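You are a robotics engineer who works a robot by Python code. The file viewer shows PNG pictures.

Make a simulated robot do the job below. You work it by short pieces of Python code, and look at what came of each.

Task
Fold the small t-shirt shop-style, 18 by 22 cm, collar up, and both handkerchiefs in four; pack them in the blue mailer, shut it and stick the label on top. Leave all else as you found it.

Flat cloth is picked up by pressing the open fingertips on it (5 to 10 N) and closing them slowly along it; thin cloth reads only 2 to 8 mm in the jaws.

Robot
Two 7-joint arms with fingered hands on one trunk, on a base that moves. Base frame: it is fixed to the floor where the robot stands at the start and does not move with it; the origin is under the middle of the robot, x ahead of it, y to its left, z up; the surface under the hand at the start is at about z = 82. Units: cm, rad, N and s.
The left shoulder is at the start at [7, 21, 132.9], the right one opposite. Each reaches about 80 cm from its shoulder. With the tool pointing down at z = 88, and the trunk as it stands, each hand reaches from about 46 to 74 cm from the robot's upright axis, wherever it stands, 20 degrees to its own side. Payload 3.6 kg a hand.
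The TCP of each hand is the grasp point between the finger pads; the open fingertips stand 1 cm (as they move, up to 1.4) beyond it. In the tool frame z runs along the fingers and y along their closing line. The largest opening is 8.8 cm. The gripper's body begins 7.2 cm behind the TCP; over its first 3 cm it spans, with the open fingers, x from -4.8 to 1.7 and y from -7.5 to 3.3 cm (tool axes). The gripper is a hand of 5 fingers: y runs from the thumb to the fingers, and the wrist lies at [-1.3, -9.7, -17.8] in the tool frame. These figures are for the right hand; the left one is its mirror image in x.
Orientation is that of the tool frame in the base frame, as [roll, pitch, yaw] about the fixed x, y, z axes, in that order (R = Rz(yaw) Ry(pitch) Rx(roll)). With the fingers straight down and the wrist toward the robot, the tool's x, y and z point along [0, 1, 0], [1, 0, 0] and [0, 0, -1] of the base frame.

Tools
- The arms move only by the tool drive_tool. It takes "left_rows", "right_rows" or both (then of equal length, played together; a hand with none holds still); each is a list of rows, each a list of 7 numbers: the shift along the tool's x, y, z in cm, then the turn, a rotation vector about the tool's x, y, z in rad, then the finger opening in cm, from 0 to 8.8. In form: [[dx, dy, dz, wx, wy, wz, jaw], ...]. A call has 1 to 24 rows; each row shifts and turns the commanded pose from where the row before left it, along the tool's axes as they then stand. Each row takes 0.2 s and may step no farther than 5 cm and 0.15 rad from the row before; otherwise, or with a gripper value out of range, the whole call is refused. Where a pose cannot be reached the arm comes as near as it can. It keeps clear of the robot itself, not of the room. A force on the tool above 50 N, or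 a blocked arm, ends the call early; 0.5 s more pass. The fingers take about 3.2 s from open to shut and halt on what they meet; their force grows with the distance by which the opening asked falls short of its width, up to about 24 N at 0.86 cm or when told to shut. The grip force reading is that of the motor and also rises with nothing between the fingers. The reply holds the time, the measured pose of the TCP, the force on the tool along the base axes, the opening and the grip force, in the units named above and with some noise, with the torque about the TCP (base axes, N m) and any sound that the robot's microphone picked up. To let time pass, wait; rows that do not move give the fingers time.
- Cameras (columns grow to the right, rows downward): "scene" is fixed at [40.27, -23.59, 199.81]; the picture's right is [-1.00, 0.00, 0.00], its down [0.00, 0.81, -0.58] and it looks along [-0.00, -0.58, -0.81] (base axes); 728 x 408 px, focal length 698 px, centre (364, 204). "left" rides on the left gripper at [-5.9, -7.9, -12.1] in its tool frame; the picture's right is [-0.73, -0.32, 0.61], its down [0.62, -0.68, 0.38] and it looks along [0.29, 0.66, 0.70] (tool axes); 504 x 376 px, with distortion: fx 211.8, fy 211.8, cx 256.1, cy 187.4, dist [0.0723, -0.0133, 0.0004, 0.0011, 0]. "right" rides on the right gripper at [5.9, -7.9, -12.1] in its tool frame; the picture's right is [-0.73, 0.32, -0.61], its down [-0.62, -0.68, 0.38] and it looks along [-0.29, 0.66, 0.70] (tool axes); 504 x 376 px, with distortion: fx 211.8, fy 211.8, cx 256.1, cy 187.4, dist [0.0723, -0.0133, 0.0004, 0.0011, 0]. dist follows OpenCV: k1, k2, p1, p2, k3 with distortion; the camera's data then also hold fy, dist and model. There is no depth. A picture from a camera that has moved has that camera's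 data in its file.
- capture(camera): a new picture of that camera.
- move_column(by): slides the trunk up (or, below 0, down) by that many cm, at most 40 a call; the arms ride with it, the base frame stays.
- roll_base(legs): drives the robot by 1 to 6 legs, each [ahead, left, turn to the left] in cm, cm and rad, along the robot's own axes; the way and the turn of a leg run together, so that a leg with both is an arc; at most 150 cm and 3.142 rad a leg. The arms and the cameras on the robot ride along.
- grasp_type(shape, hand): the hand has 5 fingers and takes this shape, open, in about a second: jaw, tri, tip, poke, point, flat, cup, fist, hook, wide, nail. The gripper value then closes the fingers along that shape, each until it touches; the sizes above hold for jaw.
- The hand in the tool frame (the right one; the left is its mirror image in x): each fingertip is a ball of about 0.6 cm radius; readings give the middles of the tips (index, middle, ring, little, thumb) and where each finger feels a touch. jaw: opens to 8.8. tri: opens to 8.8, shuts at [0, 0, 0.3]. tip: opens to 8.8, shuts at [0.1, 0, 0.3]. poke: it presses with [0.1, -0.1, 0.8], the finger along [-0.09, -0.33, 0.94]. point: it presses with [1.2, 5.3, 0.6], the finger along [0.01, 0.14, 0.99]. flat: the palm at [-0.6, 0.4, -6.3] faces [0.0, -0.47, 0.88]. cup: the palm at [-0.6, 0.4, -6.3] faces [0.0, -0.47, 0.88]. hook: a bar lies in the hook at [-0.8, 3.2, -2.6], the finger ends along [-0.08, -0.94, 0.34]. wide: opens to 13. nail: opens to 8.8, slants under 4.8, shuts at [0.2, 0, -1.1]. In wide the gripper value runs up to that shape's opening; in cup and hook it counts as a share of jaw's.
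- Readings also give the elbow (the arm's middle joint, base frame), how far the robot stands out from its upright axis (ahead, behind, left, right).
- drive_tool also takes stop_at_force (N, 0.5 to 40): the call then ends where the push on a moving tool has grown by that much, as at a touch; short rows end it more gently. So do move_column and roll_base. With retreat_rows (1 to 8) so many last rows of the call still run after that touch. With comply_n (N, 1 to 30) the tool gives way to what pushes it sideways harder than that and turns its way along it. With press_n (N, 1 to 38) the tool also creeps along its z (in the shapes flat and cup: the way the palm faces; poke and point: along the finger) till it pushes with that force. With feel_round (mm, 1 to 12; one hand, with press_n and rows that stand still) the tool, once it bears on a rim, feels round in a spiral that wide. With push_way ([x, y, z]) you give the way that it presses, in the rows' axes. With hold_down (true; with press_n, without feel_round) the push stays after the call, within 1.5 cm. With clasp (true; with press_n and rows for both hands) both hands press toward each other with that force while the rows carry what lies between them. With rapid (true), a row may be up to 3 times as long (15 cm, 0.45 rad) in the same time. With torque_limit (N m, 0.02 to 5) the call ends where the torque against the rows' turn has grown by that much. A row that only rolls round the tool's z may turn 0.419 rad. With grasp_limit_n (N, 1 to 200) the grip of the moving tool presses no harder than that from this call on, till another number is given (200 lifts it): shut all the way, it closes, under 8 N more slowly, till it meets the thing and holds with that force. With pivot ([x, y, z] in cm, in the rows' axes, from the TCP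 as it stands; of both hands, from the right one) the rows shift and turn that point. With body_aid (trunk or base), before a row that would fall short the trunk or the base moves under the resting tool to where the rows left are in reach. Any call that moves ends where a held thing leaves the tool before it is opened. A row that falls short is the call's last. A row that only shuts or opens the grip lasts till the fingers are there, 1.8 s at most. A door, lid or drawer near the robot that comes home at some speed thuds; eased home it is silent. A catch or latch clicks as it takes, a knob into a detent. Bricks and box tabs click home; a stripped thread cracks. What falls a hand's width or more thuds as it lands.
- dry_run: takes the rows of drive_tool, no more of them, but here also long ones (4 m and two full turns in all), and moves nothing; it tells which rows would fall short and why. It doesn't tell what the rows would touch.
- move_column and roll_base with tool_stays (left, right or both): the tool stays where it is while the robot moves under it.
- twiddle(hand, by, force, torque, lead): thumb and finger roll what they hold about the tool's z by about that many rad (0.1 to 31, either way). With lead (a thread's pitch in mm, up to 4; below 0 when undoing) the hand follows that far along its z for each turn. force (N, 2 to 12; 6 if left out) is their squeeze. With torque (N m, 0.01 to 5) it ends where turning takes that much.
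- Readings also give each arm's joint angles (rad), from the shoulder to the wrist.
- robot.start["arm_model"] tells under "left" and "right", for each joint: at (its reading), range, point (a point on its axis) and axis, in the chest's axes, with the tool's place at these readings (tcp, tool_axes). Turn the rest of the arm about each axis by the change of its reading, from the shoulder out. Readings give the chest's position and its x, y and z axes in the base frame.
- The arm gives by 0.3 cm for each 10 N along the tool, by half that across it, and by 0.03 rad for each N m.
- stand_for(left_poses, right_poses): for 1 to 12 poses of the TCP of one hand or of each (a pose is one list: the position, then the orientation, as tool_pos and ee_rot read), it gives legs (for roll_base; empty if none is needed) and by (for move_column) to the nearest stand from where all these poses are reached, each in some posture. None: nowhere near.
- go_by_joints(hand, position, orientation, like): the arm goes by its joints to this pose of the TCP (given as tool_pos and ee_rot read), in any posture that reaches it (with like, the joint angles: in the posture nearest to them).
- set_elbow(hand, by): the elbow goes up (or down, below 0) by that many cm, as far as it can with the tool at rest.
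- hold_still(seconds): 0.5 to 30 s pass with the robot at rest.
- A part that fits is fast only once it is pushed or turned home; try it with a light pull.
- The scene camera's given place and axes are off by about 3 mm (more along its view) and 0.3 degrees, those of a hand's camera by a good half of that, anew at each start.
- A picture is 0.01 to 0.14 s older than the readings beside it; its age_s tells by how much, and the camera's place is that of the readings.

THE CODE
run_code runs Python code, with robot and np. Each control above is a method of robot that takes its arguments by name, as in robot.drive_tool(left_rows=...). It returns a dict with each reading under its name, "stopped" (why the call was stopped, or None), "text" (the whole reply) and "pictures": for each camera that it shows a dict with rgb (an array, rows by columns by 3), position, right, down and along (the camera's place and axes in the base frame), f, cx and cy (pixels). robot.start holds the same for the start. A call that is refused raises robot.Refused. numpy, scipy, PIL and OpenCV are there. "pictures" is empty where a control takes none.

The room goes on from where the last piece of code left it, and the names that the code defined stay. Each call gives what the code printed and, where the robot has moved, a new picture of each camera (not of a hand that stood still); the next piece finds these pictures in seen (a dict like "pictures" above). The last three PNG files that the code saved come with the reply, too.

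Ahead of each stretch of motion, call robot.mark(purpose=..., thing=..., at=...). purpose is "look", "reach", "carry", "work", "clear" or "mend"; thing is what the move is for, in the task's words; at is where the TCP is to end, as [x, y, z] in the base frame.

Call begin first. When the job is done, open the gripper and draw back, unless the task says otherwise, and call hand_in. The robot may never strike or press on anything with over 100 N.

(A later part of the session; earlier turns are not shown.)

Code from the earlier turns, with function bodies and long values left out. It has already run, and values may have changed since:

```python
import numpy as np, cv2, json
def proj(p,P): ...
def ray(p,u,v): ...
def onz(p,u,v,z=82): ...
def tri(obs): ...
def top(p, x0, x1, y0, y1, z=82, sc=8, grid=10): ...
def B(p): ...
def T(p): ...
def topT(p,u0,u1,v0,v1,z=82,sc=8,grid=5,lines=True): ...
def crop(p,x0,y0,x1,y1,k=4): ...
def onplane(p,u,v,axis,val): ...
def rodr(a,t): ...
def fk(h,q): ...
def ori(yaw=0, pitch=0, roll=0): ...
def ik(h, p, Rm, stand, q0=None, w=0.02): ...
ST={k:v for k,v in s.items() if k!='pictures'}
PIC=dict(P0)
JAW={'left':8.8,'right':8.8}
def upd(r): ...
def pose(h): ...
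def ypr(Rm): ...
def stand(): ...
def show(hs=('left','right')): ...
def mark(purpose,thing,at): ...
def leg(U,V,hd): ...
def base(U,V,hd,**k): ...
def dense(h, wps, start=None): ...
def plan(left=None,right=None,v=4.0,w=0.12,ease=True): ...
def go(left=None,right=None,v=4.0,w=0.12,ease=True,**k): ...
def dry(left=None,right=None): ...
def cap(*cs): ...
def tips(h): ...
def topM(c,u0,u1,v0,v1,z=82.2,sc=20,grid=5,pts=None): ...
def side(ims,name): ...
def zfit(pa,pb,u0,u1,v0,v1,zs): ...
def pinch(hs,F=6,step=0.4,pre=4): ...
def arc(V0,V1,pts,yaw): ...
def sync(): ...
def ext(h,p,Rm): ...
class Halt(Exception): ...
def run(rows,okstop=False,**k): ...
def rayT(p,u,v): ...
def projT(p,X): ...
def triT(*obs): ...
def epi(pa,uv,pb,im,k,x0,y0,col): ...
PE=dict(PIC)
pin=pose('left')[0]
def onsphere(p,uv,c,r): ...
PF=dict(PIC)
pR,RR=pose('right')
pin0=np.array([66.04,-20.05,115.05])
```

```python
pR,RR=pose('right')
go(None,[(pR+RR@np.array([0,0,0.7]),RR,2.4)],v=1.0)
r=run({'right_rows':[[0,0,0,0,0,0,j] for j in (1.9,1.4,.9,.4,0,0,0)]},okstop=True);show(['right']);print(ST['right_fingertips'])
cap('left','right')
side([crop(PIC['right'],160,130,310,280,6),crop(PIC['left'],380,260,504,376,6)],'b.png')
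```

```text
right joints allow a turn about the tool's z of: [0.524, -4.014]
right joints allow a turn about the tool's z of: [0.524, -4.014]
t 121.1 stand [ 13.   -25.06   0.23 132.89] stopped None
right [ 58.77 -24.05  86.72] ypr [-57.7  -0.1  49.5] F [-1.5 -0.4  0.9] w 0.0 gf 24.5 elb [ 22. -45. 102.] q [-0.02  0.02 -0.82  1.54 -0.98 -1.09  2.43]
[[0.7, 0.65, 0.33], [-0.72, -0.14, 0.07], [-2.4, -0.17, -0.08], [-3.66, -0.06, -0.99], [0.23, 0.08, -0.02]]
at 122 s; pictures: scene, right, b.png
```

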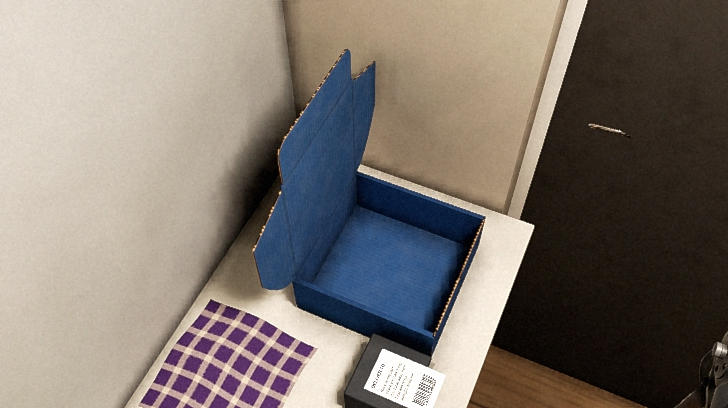

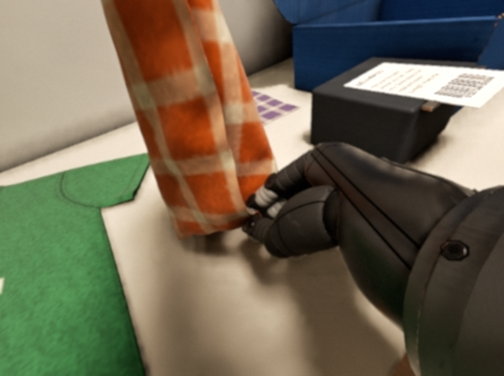

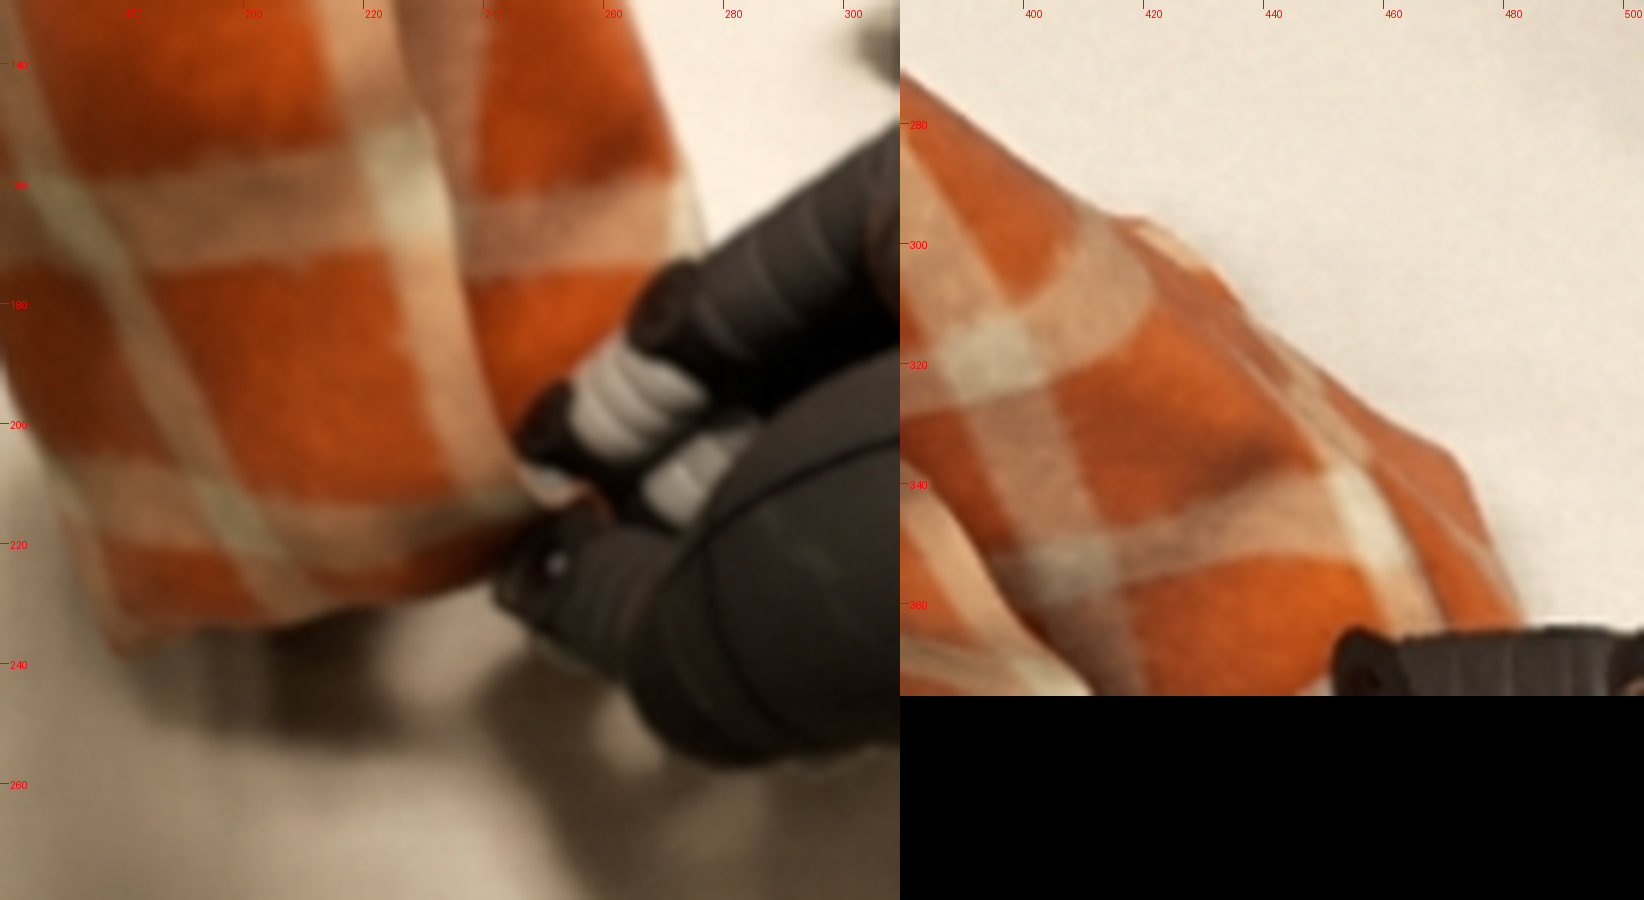

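```python
mark('mend','orange handkerchief',[66,-36,106])
Lw=[([62.5,-23,106.3],ori(-22,30),0),([64,-21,106.3],ori(-40,26),0),([66,-18,106],ori(-65,20),0)]
Rw=[([57.5,-27,89.5],ori(-52,4,42),0),([60,-32.5,96],ori(-28,15,22),0),([66,-36,105.6],ori(5,30,0),0)]
dry(Lw,Rw)
r=go(Lw,Rw,v=2,w=.1);show()
cap('left','right')
side([crop(PIC['left'],130,0,504,376,2),crop(PIC['right'],0,0,380,376,2)],'b.png')
```

```text
every row is in reach
left fingertips at the last pose, as now bent (base frame): [[51.7, -45.4, 105.9], [53.0, -44.4, 105.9], [54.4, -44.3, 106.0], [55.7, -44.1, 107.0], [51.9, -44.3, 106.0]]
right fingertips at the last pose, as now bent (base frame): [[45.3, -60.1, 105.6], [44.2, -61.2, 105.5], [43.5, -62.7, 105.5], [42.7, -63.7, 106.5], [44.6, -60.4, 105.7]]
left joints allow a turn about the tool's z of: [2.443, 0.0]|right joints allow a turn about the tool's z of: [0.873, -5.061]
t 127.0 stand [ 13.   -25.06   0.23 132.85] stopped None
left [ 65.96 -17.98 105.97] ypr [-64.9  20.   -0.1] F [-0.2 -1.  -1. ] w 0.0 gf 24.5 elb [ 40.  17. 124.] q [ 1.16  0.85 -1.45  1.77  1.68 -0.49 -0.49]
right [ 65.89 -36.09 105.65] ypr [ 4.5 30.4  0.4] F [-1.   0.5 -0.3] w 0.0 gf 23.9 elb [ 30. -60. 107.] q [ 0.29  0.54 -0.7   2.16 -0.22 -1.14  0.89]
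at 128 s; pictures: scene, right, left, b.png
```

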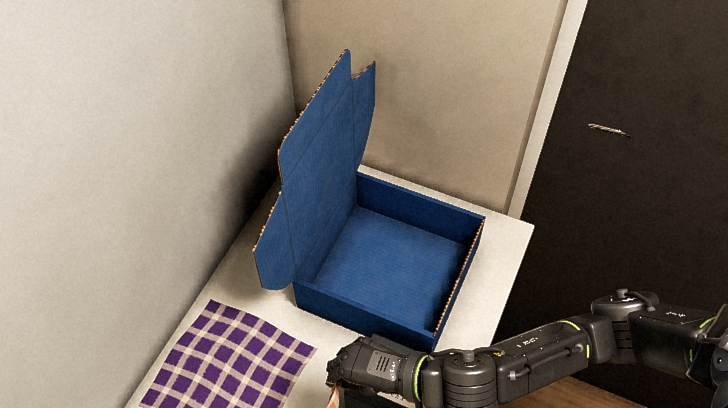

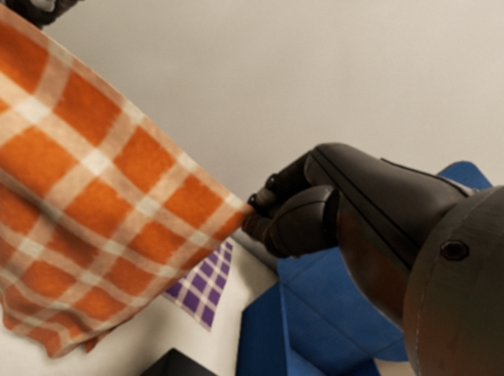

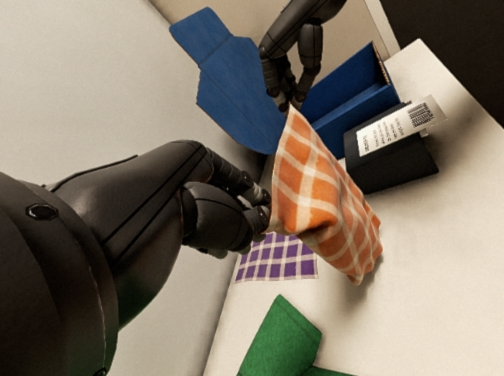

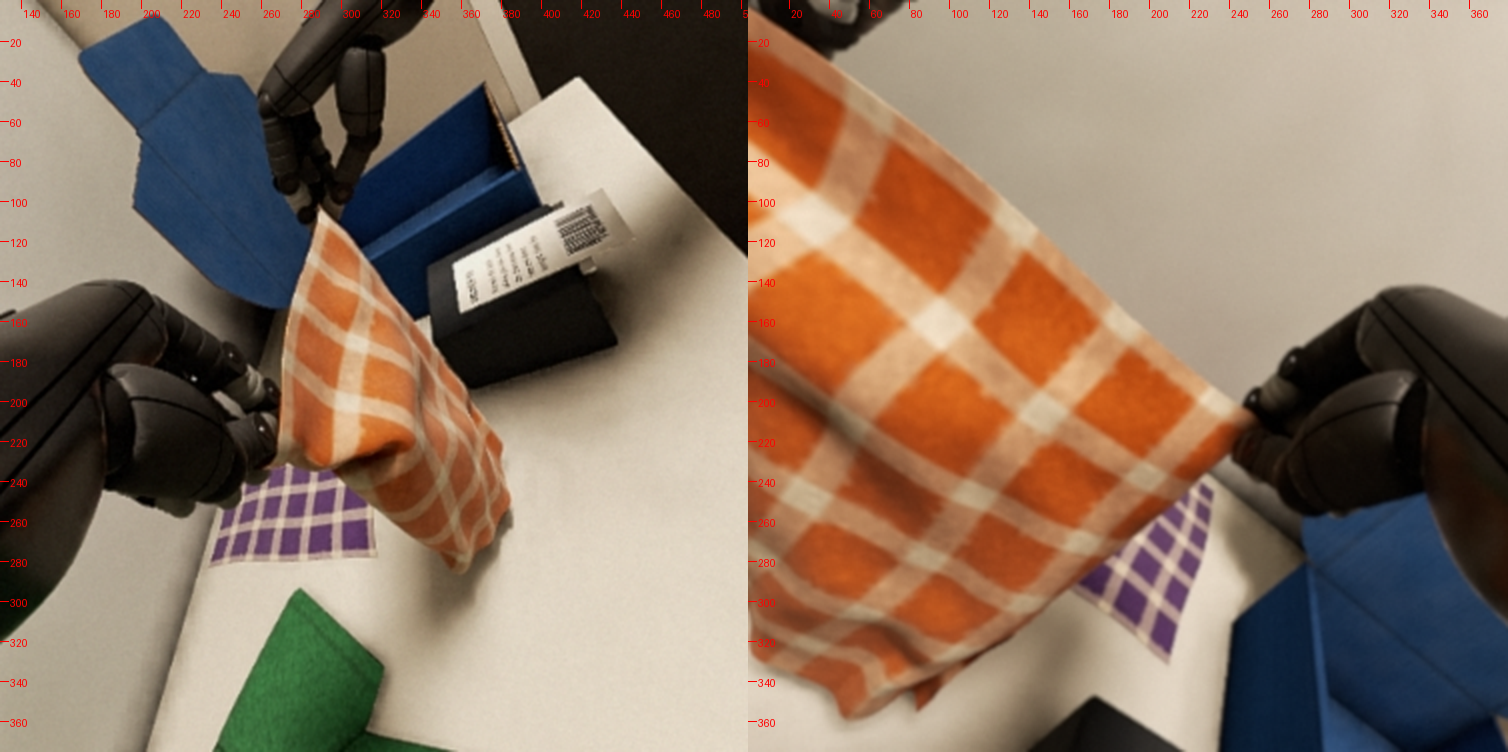

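```python
PH=dict(PIC)
side([crop(PIC['left'],250,90,400,310,5),crop(PIC['right'],0,180,200,376,5)],'b.png')
crop(PIC['scene'],290,330,400,408,8).save('a.png')
print(triT((PIC['left'],383,255),(PIC['right'],50,358)),triT((PIC['left'],359,286),(PIC['right'],5,330)),triT((PIC['left'],379,222),(PIC['right'],85,355)))
```

```text
(array([ 69.15, -32.05,  75.19]), [0.59, 0.59]) (array([ 71.95, -26.46,  74.79]), [1.41, 1.41]) (array([ 66.82, -34.18,  82.21]), [0.89, 0.89])
at 128 s; pictures: b.png, a.png
```

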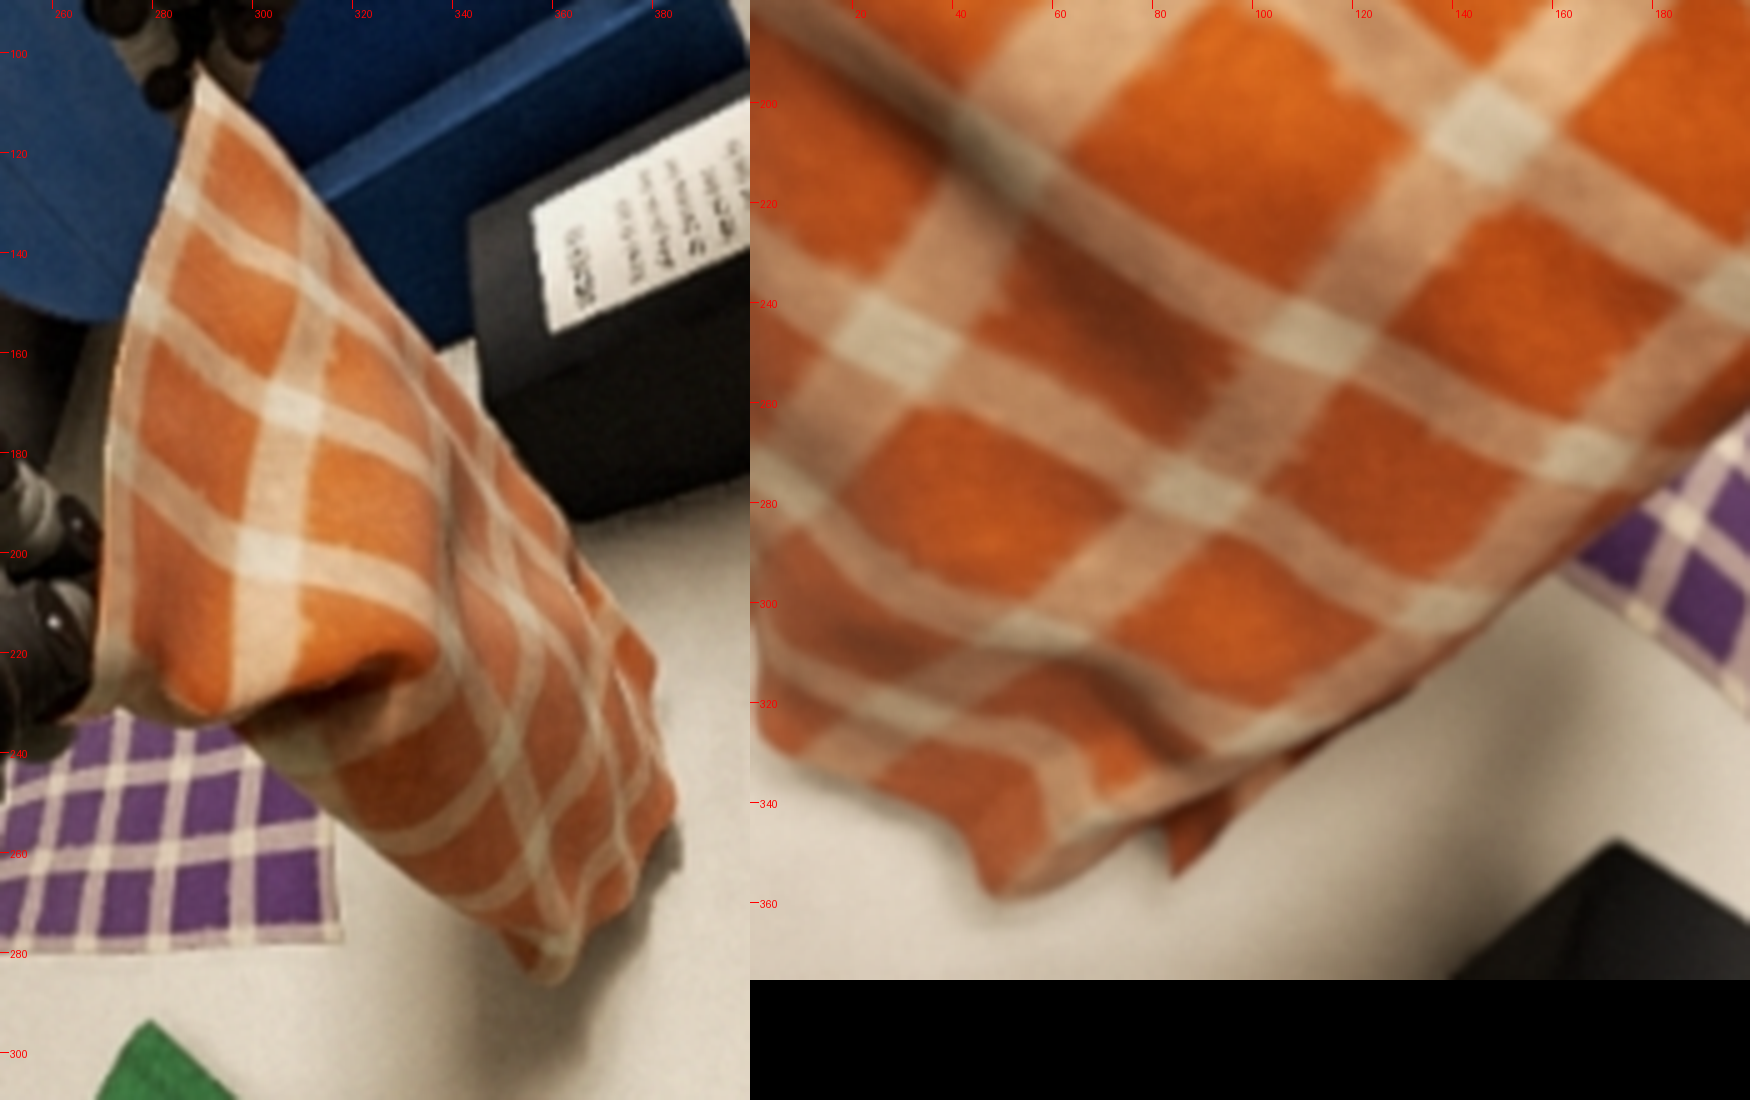

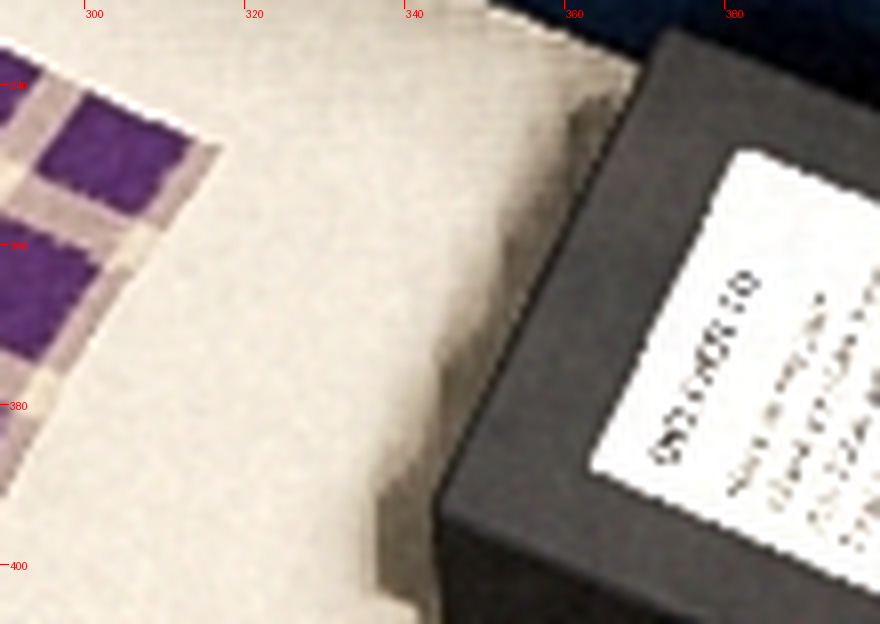

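```python
mark('work','orange handkerchief',[57,-35,88])
pts=[(72,107,22),(75,105.5,22),(73.5,101,20),(68,95.5,16),(62,90.5,12),(57.5,87.5,10)]
Lw=[([u,-16.4,z+.3],ori(-55,p*.6),0) for u,z,p in pts]
Rw=[([u,-35.1,z],ori(5,p+6),0) for u,z,p in pts]
dry(Lw,Rw)
r=go(Lw,Rw,v=2.4,w=.1);show()
cap('left','right')
side([topM('left',50,82,-43,-10),topM('right',50,82,-43,-10)],'c.png')
```

```text
every row is in reach
left fingertips at the last pose, as now bent (base frame): [[44.6, -40.6, 87.4], [46.0, -39.1, 87.7], [47.4, -38.7, 87.8], [48.7, -38.5, 88.8], [45.0, -40.2, 88.2]]
right fingertips at the last pose, as now bent (base frame): [[38.1, -55.9, 87.4], [36.8, -56.8, 87.4], [36.2, -58.4, 87.5], [35.7, -59.5, 88.5], [37.3, -56.0, 87.5]]
left joints allow a turn about the tool's z of: [0.175, -1.571]|right joints allow a turn about the tool's z of: [1.047, -1.396]
t 132.1 stand [ 13.   -25.06   0.23 132.85] stopped None
left [ 57.5  -16.46  87.76] ypr [-54.7   5.9  -0.2] F [ 0.2 -1.7 -1.2] w 0.0 gf 24.7 elb [ 37.  16. 117.] q [ 0.81  0.79 -1.53  1.76  0.75 -0.46  0.24]
right [ 57.46 -35.21  87.46] ypr [ 5.4 15.8 -0.5] F [-0.4  0.6  0.3] w 0.0 gf 24.0 elb [ 23. -59. 105.] q [ 0.03  0.5  -0.8   1.91 -0.39 -0.96  1.02]
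at 133 s; pictures: scene, right, left, c.png
```

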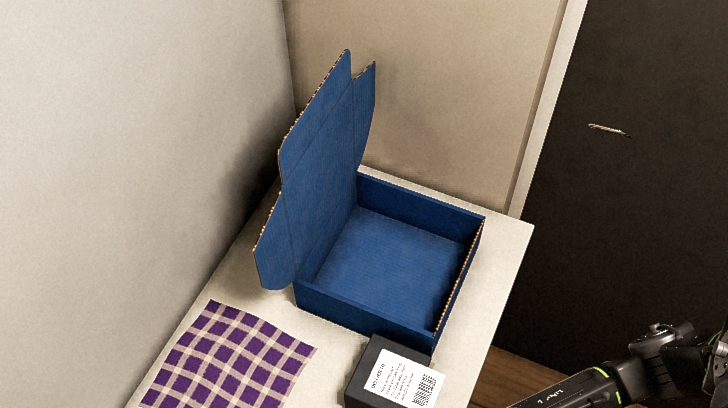

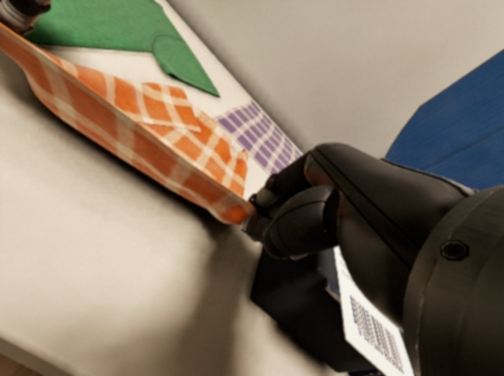

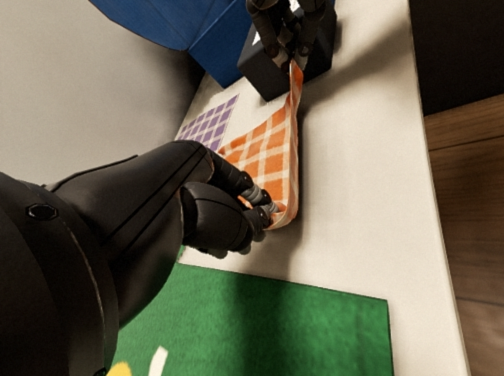

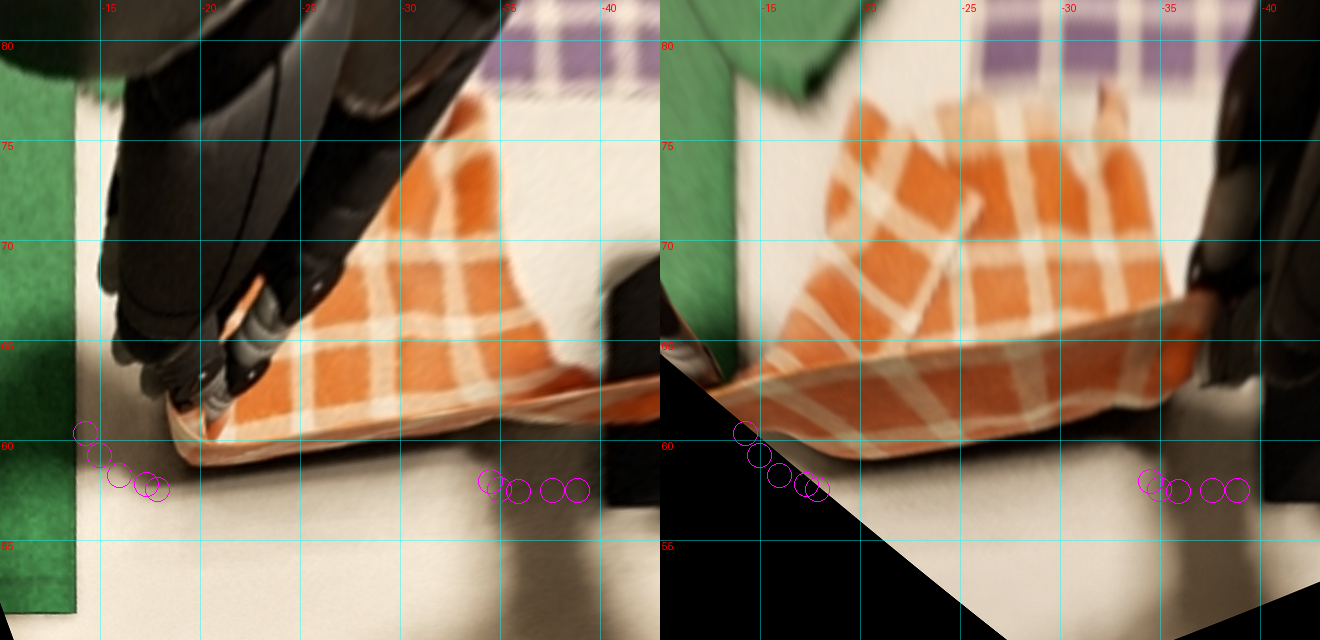

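```python
mark('mend','orange handkerchief',[54.5,-19,84])
Lw=[([55.2,-16.6,85.5],ori(-45,4),0),([54,-16.8,84.2],ori(-40,2),0)]
Rw=[([55.3,-35.0,85.5],ori(5,8),0),([54.3,-35,84.2],ori(5,2),0)]
go(Lw,Rw,v=1.6,w=.1)
go([([54,-16.6,84.3],ori(-40,2),1.2),([54,-16.3,85],ori(-40,2),2.4),([53.5,-16.5,89],ori(-25,2),2.6),([53,-17.5,90],ori(-12,2),2.6)],None,v=[.08,.3,2,2],ease=False);show()
cap('left','right')
side([topM('left',48,80,-43,-10),topM('right',48,80,-43,-10)],'c.png')
side([crop(PIC['left'],230,0,504,330,3),crop(PIC['right'],0,0,290,330,3)],'b.png')
```

```text
left joints allow a turn about the tool's z of: [0.524, -1.396]|right joints allow a turn about the tool's z of: [0.873, -4.363]
left joints allow a turn about the tool's z of: [4.363, -0.175]
t 137.9 stand [ 13.   -25.06   0.23 132.88] stopped None
left [ 53.02 -17.46  90.03] ypr [-12.    2.3  -0.3] F [-0.9 -0.4 -0.8] w 2.53 gf 0.0 elb [ 30.  12. 109.] q [ 0.36  0.65 -1.14  2.07  0.   -1.23  1.06]
right [ 54.31 -35.07  84.25] ypr [ 5.1  2.1 -0.1] F [0.4 0.3 0.1] w 0.0 gf 24.4 elb [ 24. -59. 105.] q [ 0.07  0.49 -0.82  1.87 -0.15 -1.09  0.91]
at 138 s; pictures: scene, right, left, c.png, b.png
```

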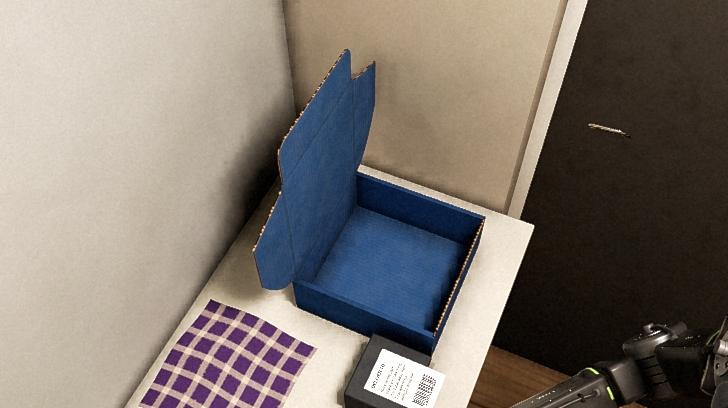

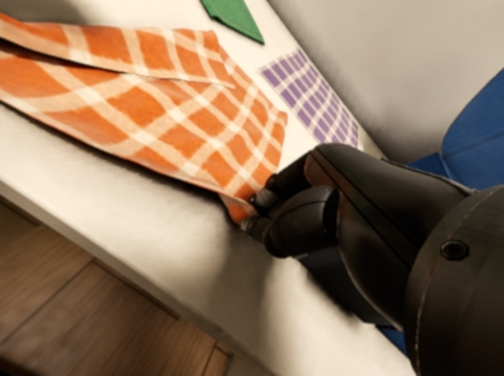

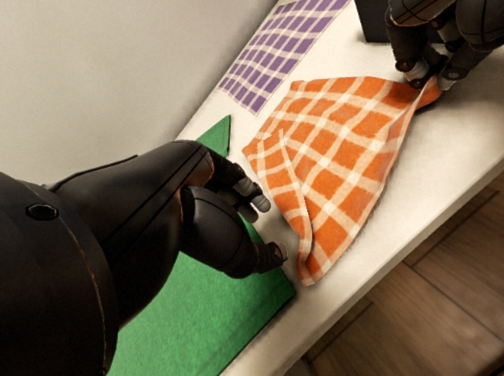

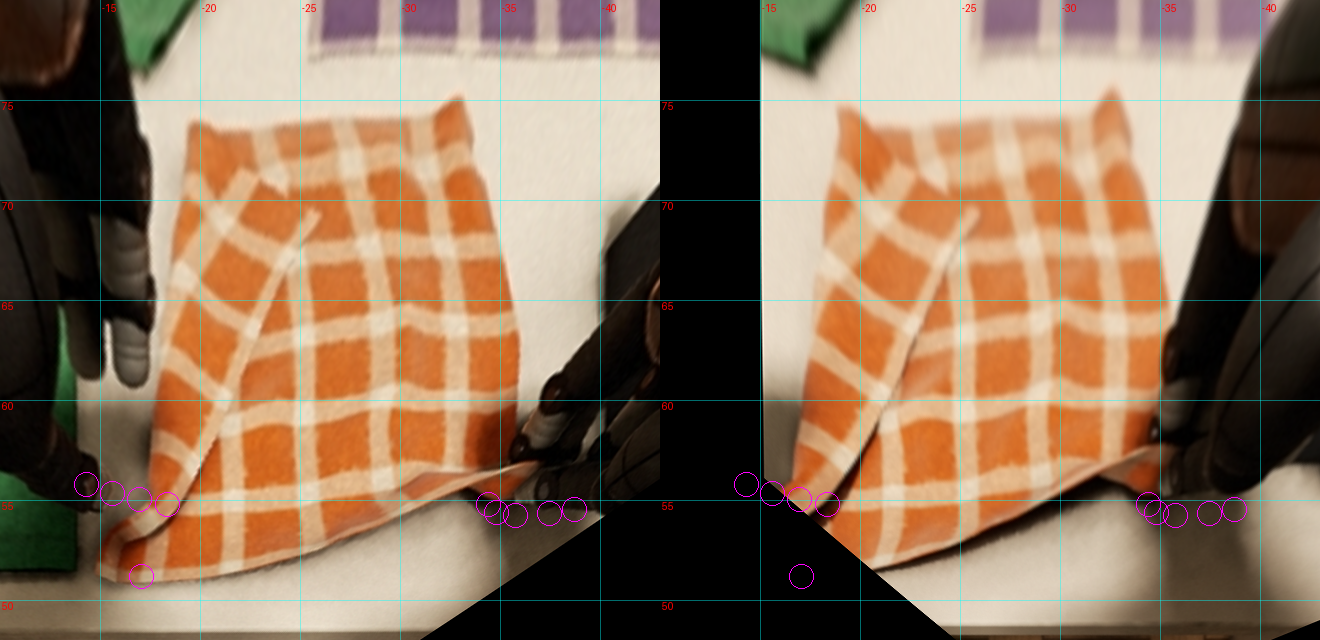

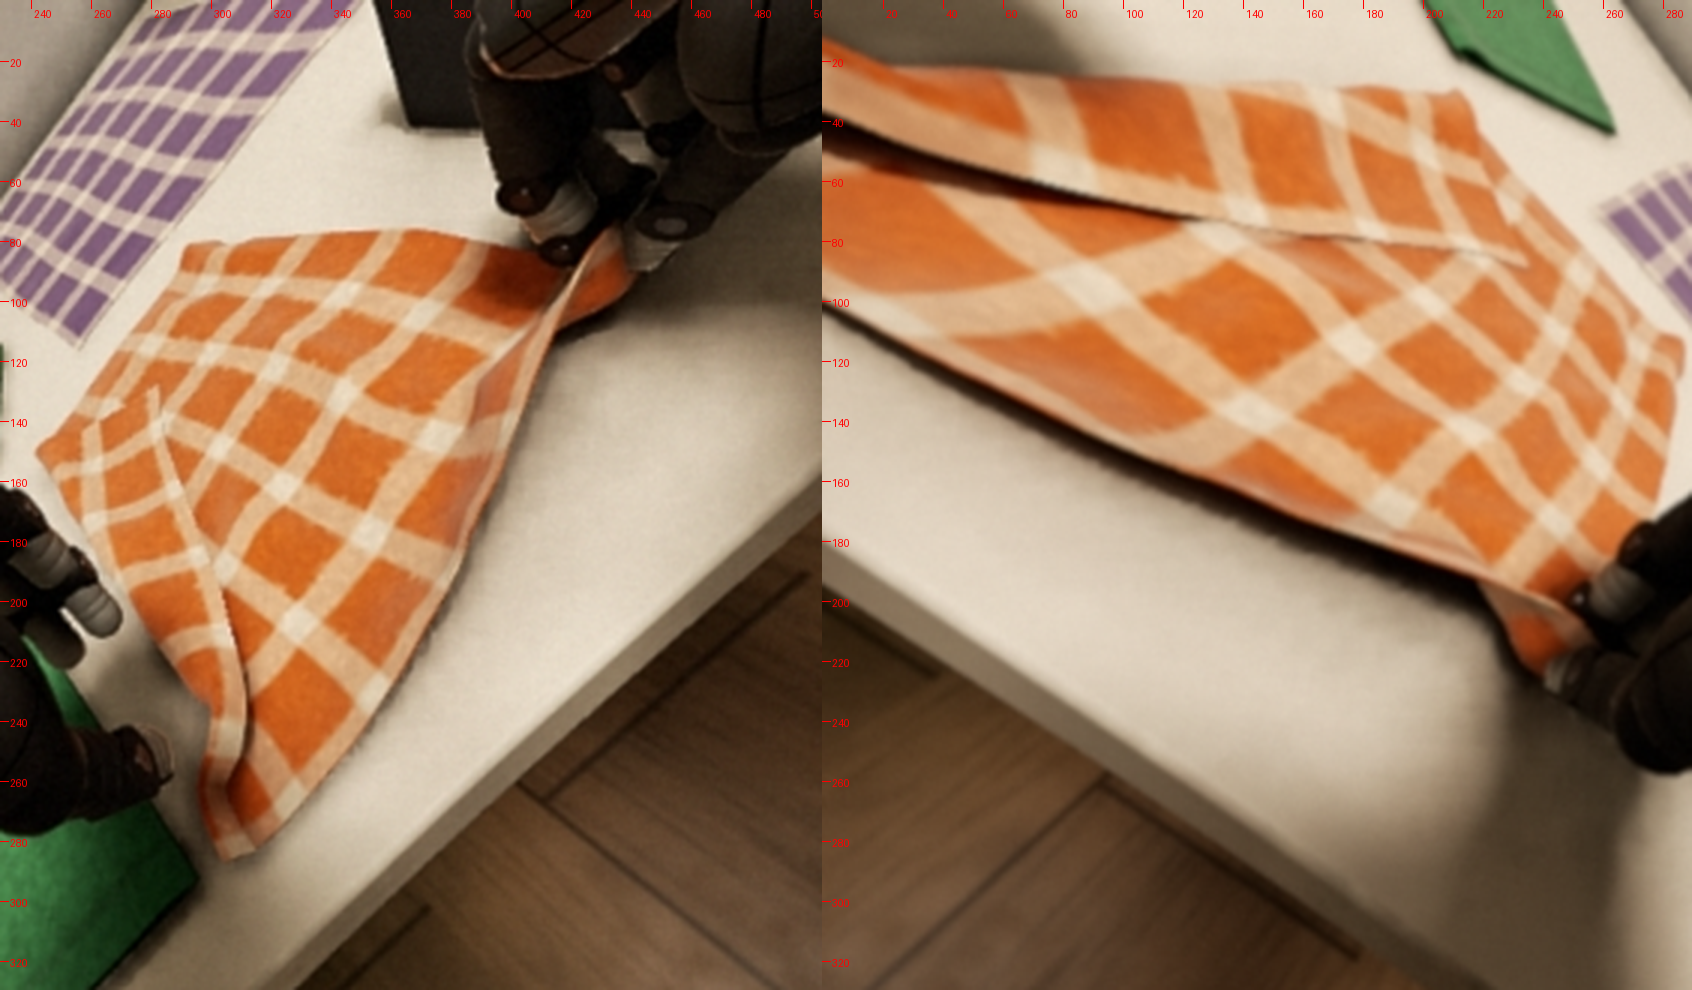

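```python
oL=ori(-3)
mark('mend','orange handkerchief',[52.6,-20,83])
go([([52.7,-19.7,86],oL,2.4),([52.65,-20,83.4],oL,2.4)],None,v=[2,1.2])
def pinch(hs,F=6,step=0.35,pre=3,post=3):
    j0=max(JAW[h] for h in hs);n=int(j0/step)
    rows={h+'_rows':[[0,0,0,0,0,0,JAW[h]]]*pre+[[0,0,0,0,0,0,round(float(j),2)] for j in np.linspace(JAW[h],0,n+1)[1:]]+[[0,0,0,0,0,0,0]]*post for h in hs}
    r=run(rows,press_n=F,okstop=True);show(hs)
    for h in hs: print(ST[h+'_fingertips'],[ (k,v) for k,v in r.items() if 'touch' in k and h in k])
    return r
r=pinch(['left'])
cap('left','right')
side([crop(PIC['left'],200,130,400,330,4),crop(PIC['right'],0,0,200,200,4)],'b.png')
```

```text
left joints allow a turn about the tool's z of: [1.222, -0.698]
left joints allow a turn about the tool's z of: [1.222, -0.698]|stopped in row 11 (left hand): the held thing left the tool; the commanded pose is now the measured one
STOP stopped in row 11 (left hand): the held thing left the tool; the commanded pose is now the measured one
t 143.2 stand [ 13.   -25.06   0.23 132.91] stopped stopped in row 11 (left hand): the held thing left the tool; the commanded pose is now the measured one
left [ 52.74 -19.97  83.04] ypr [-3.5  0.2  0.1] F [0.  0.1 5.5] w 0.0 gf 0.1 elb [ 29.   7. 106.] q [ 0.3   0.46 -1.17  1.8  -0.15 -1.2   1.2 ]
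[[-0.42, 0.62, 0.41], [0.95, 0.34, 0.31], [2.25, -0.07, -0.02], [3.53, 0.0, -1.01], [0.02, -0.16, 0.33]] []
at 144 s; pictures: scene, left, b.png
```

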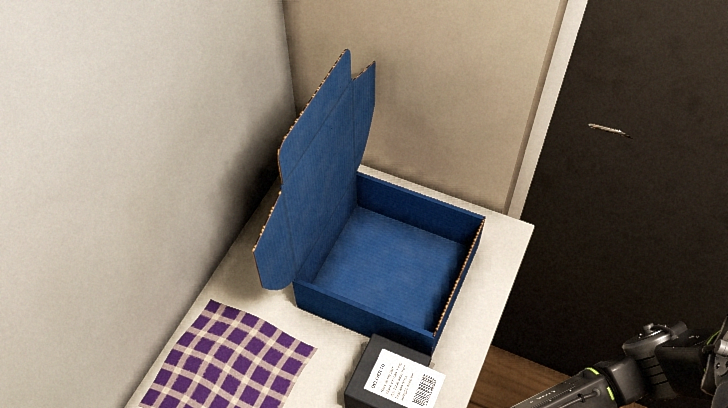

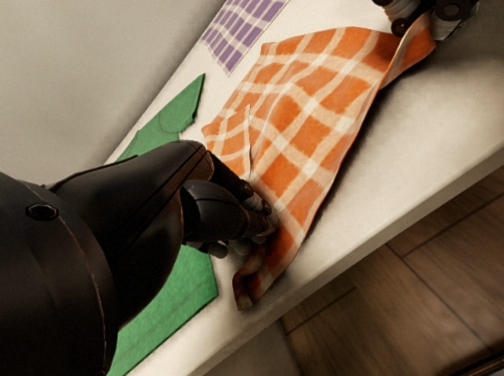

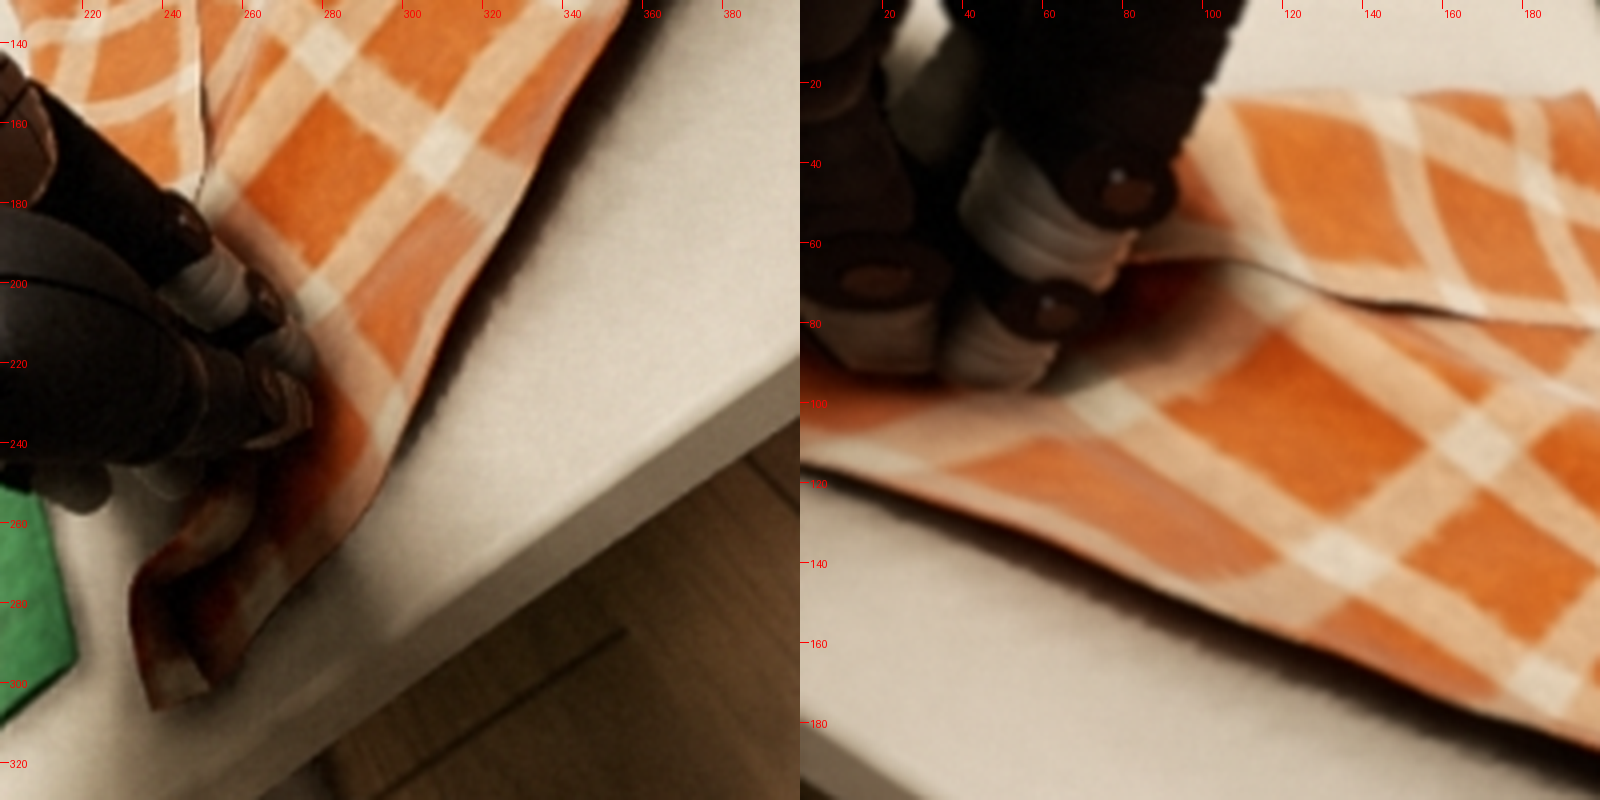

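```python
oL=ori(-3,3)
go([([52.7,-20,84.2],oL,1),([52,-20.2,85.3],oL,2.6)],None,v=[.8,.4])
cap('left','right')
side([topM('left',46,66,-43,-10),topM('right',46,66,-43,-10)],'c.png')
```

```text
left joints allow a turn about the tool's z of: [1.396, -0.698]
at 148 s; pictures: scene, left, c.png
```

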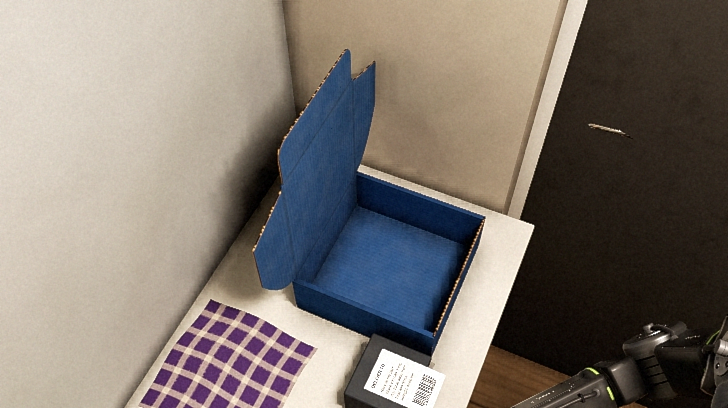

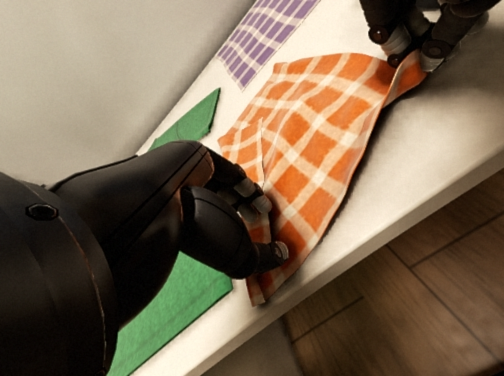

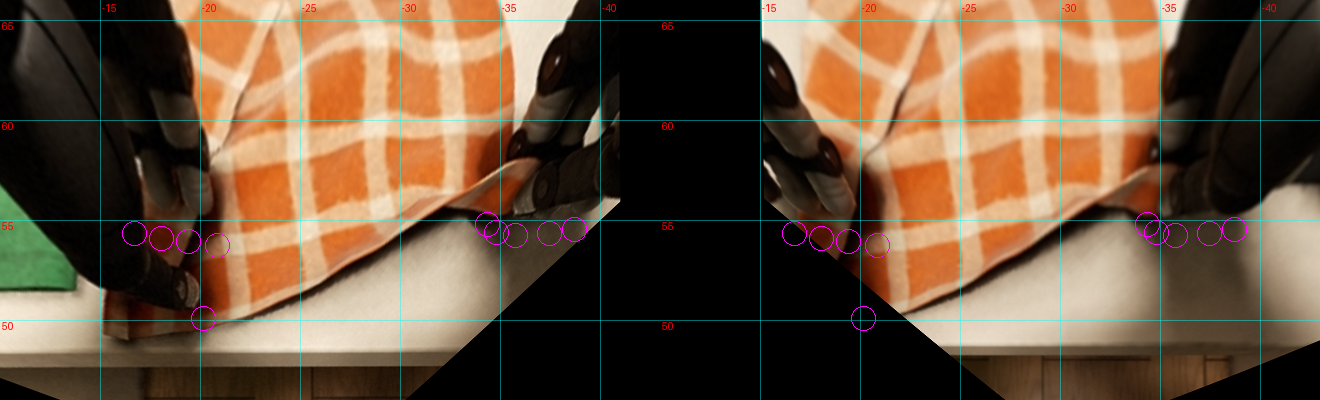

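```python
go([([52.3,-20.6,83.4],oL,2.6)],None,v=1.2)
r=pinch(['left'],F=7)
cap('left','right')
side([crop(PIC['left'],200,130,400,330,4),crop(PIC['right'],0,0,200,200,4)],'b.png')
```

```text
left joints allow a turn about the tool's z of: [1.396, -0.698]
left joints allow a turn about the tool's z of: [1.396, -0.524]
t 152.4 stand [ 13.   -25.06   0.23 132.91] stopped None
left [ 52.38 -20.76  82.89] ypr [-3.1  3.3 -0.5] F [ 1.  -2.5  6.5] w 0.35 gf 23.7 elb [ 28.   7. 105.] q [ 0.26  0.45 -1.17  1.79 -0.25 -1.18  1.24]
[[-0.66, 0.65, 0.36], [0.82, 0.84, 0.2], [2.26, 0.43, 0.02], [3.59, 0.56, -1.03], [0.12, 0.33, -0.16]] []
at 153 s; pictures: scene, left, b.png
```

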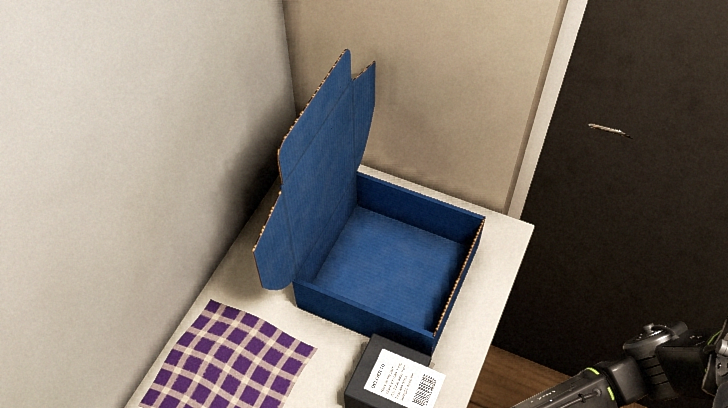

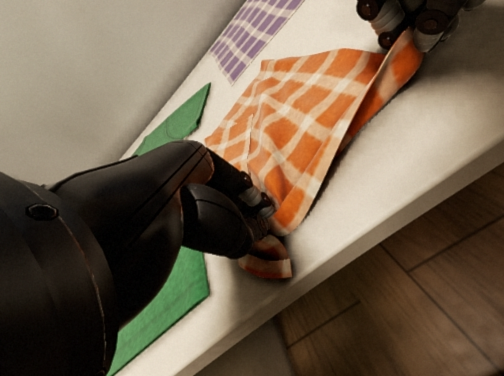

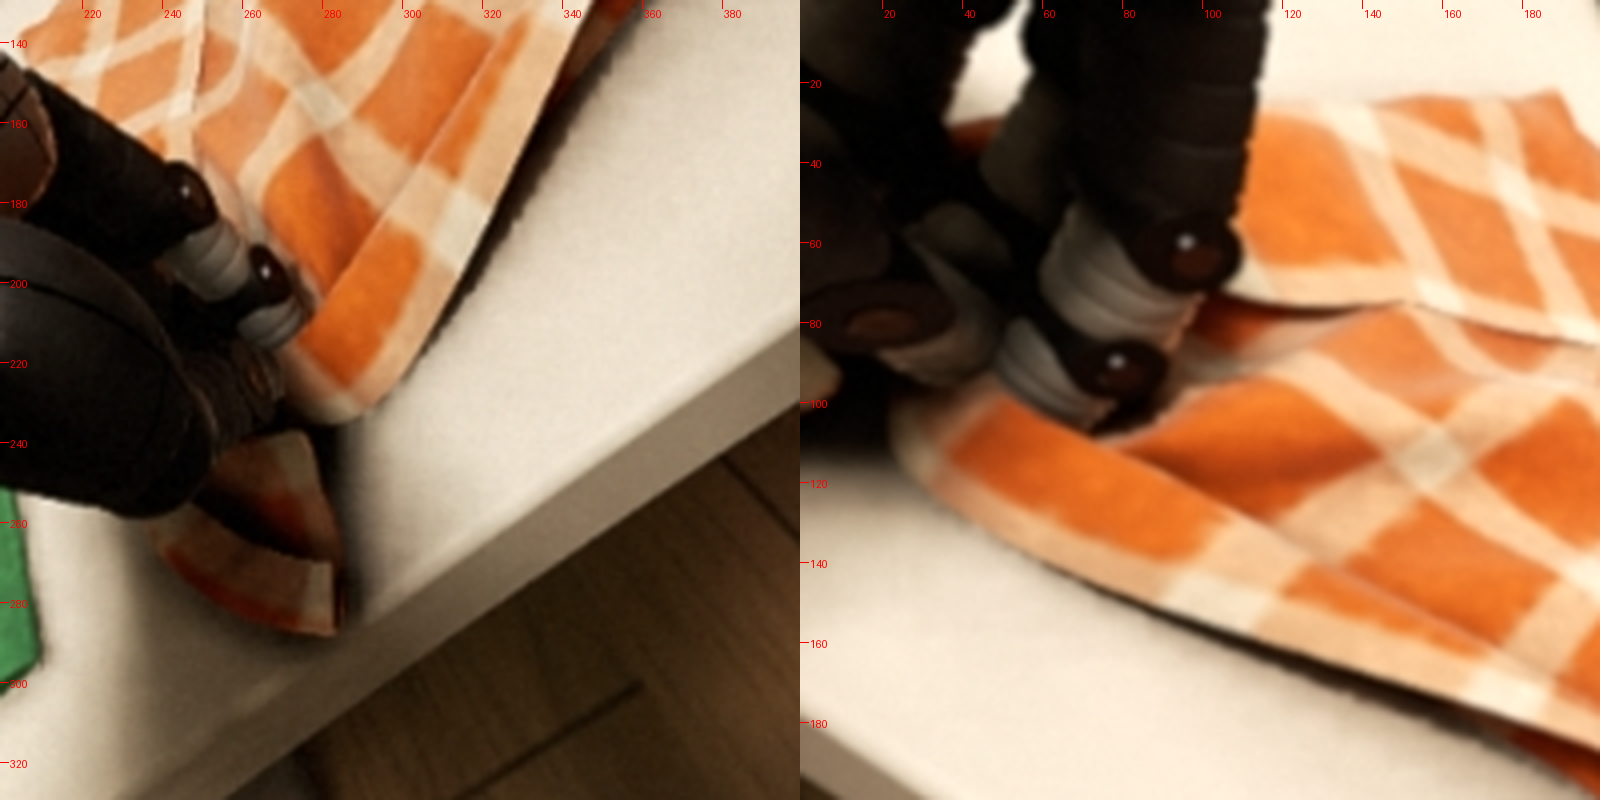

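```python
mark('mend','orange handkerchief',[60,-20.5,106])
Lw=[([53.5,-20.7,87],ori(-6,6),0),([58,-20.5,96],ori(-12,18),0),([61,-20.4,106],ori(-15,30),0)]
Rw=[([54.8,-35,87.6],ori(5,6),0),([58.3,-34.8,96.3],ori(5,18),0),([61,-34.7,106],ori(5,30),0)]
go(Lw,Rw,v=2.4);show()
cap('left','right')
side([crop(PIC['left'],130,0,504,376,2),crop(PIC['right'],0,0,380,376,2)],'b.png')
```

```text
left joints allow a turn about the tool's z of: [5.411, -0.873]|right joints allow a turn about the tool's z of: [0.698, -5.236]
t 156.7 stand [ 13.   -25.06   0.23 132.9 ] stopped None
left [ 61.13 -20.33 105.64] ypr [-15.1  29.6   0.4] F [-0.4 -1.  -1.1] w 0.15 gf 23.7 elb [ 34.  12. 110.] q [ 0.49  0.62 -1.05  2.24 -0.21 -1.19  1.04]
right [ 61.08 -34.66 106.  ] ypr [ 5.  30.   0.2] F [-1.2  0.3 -0.3] w 0.0 gf 23.9 elb [ 28. -60. 106.] q [ 0.18  0.52 -0.71  2.3  -0.31 -1.23  0.86]
at 157 s; pictures: scene, right, left, b.png
```

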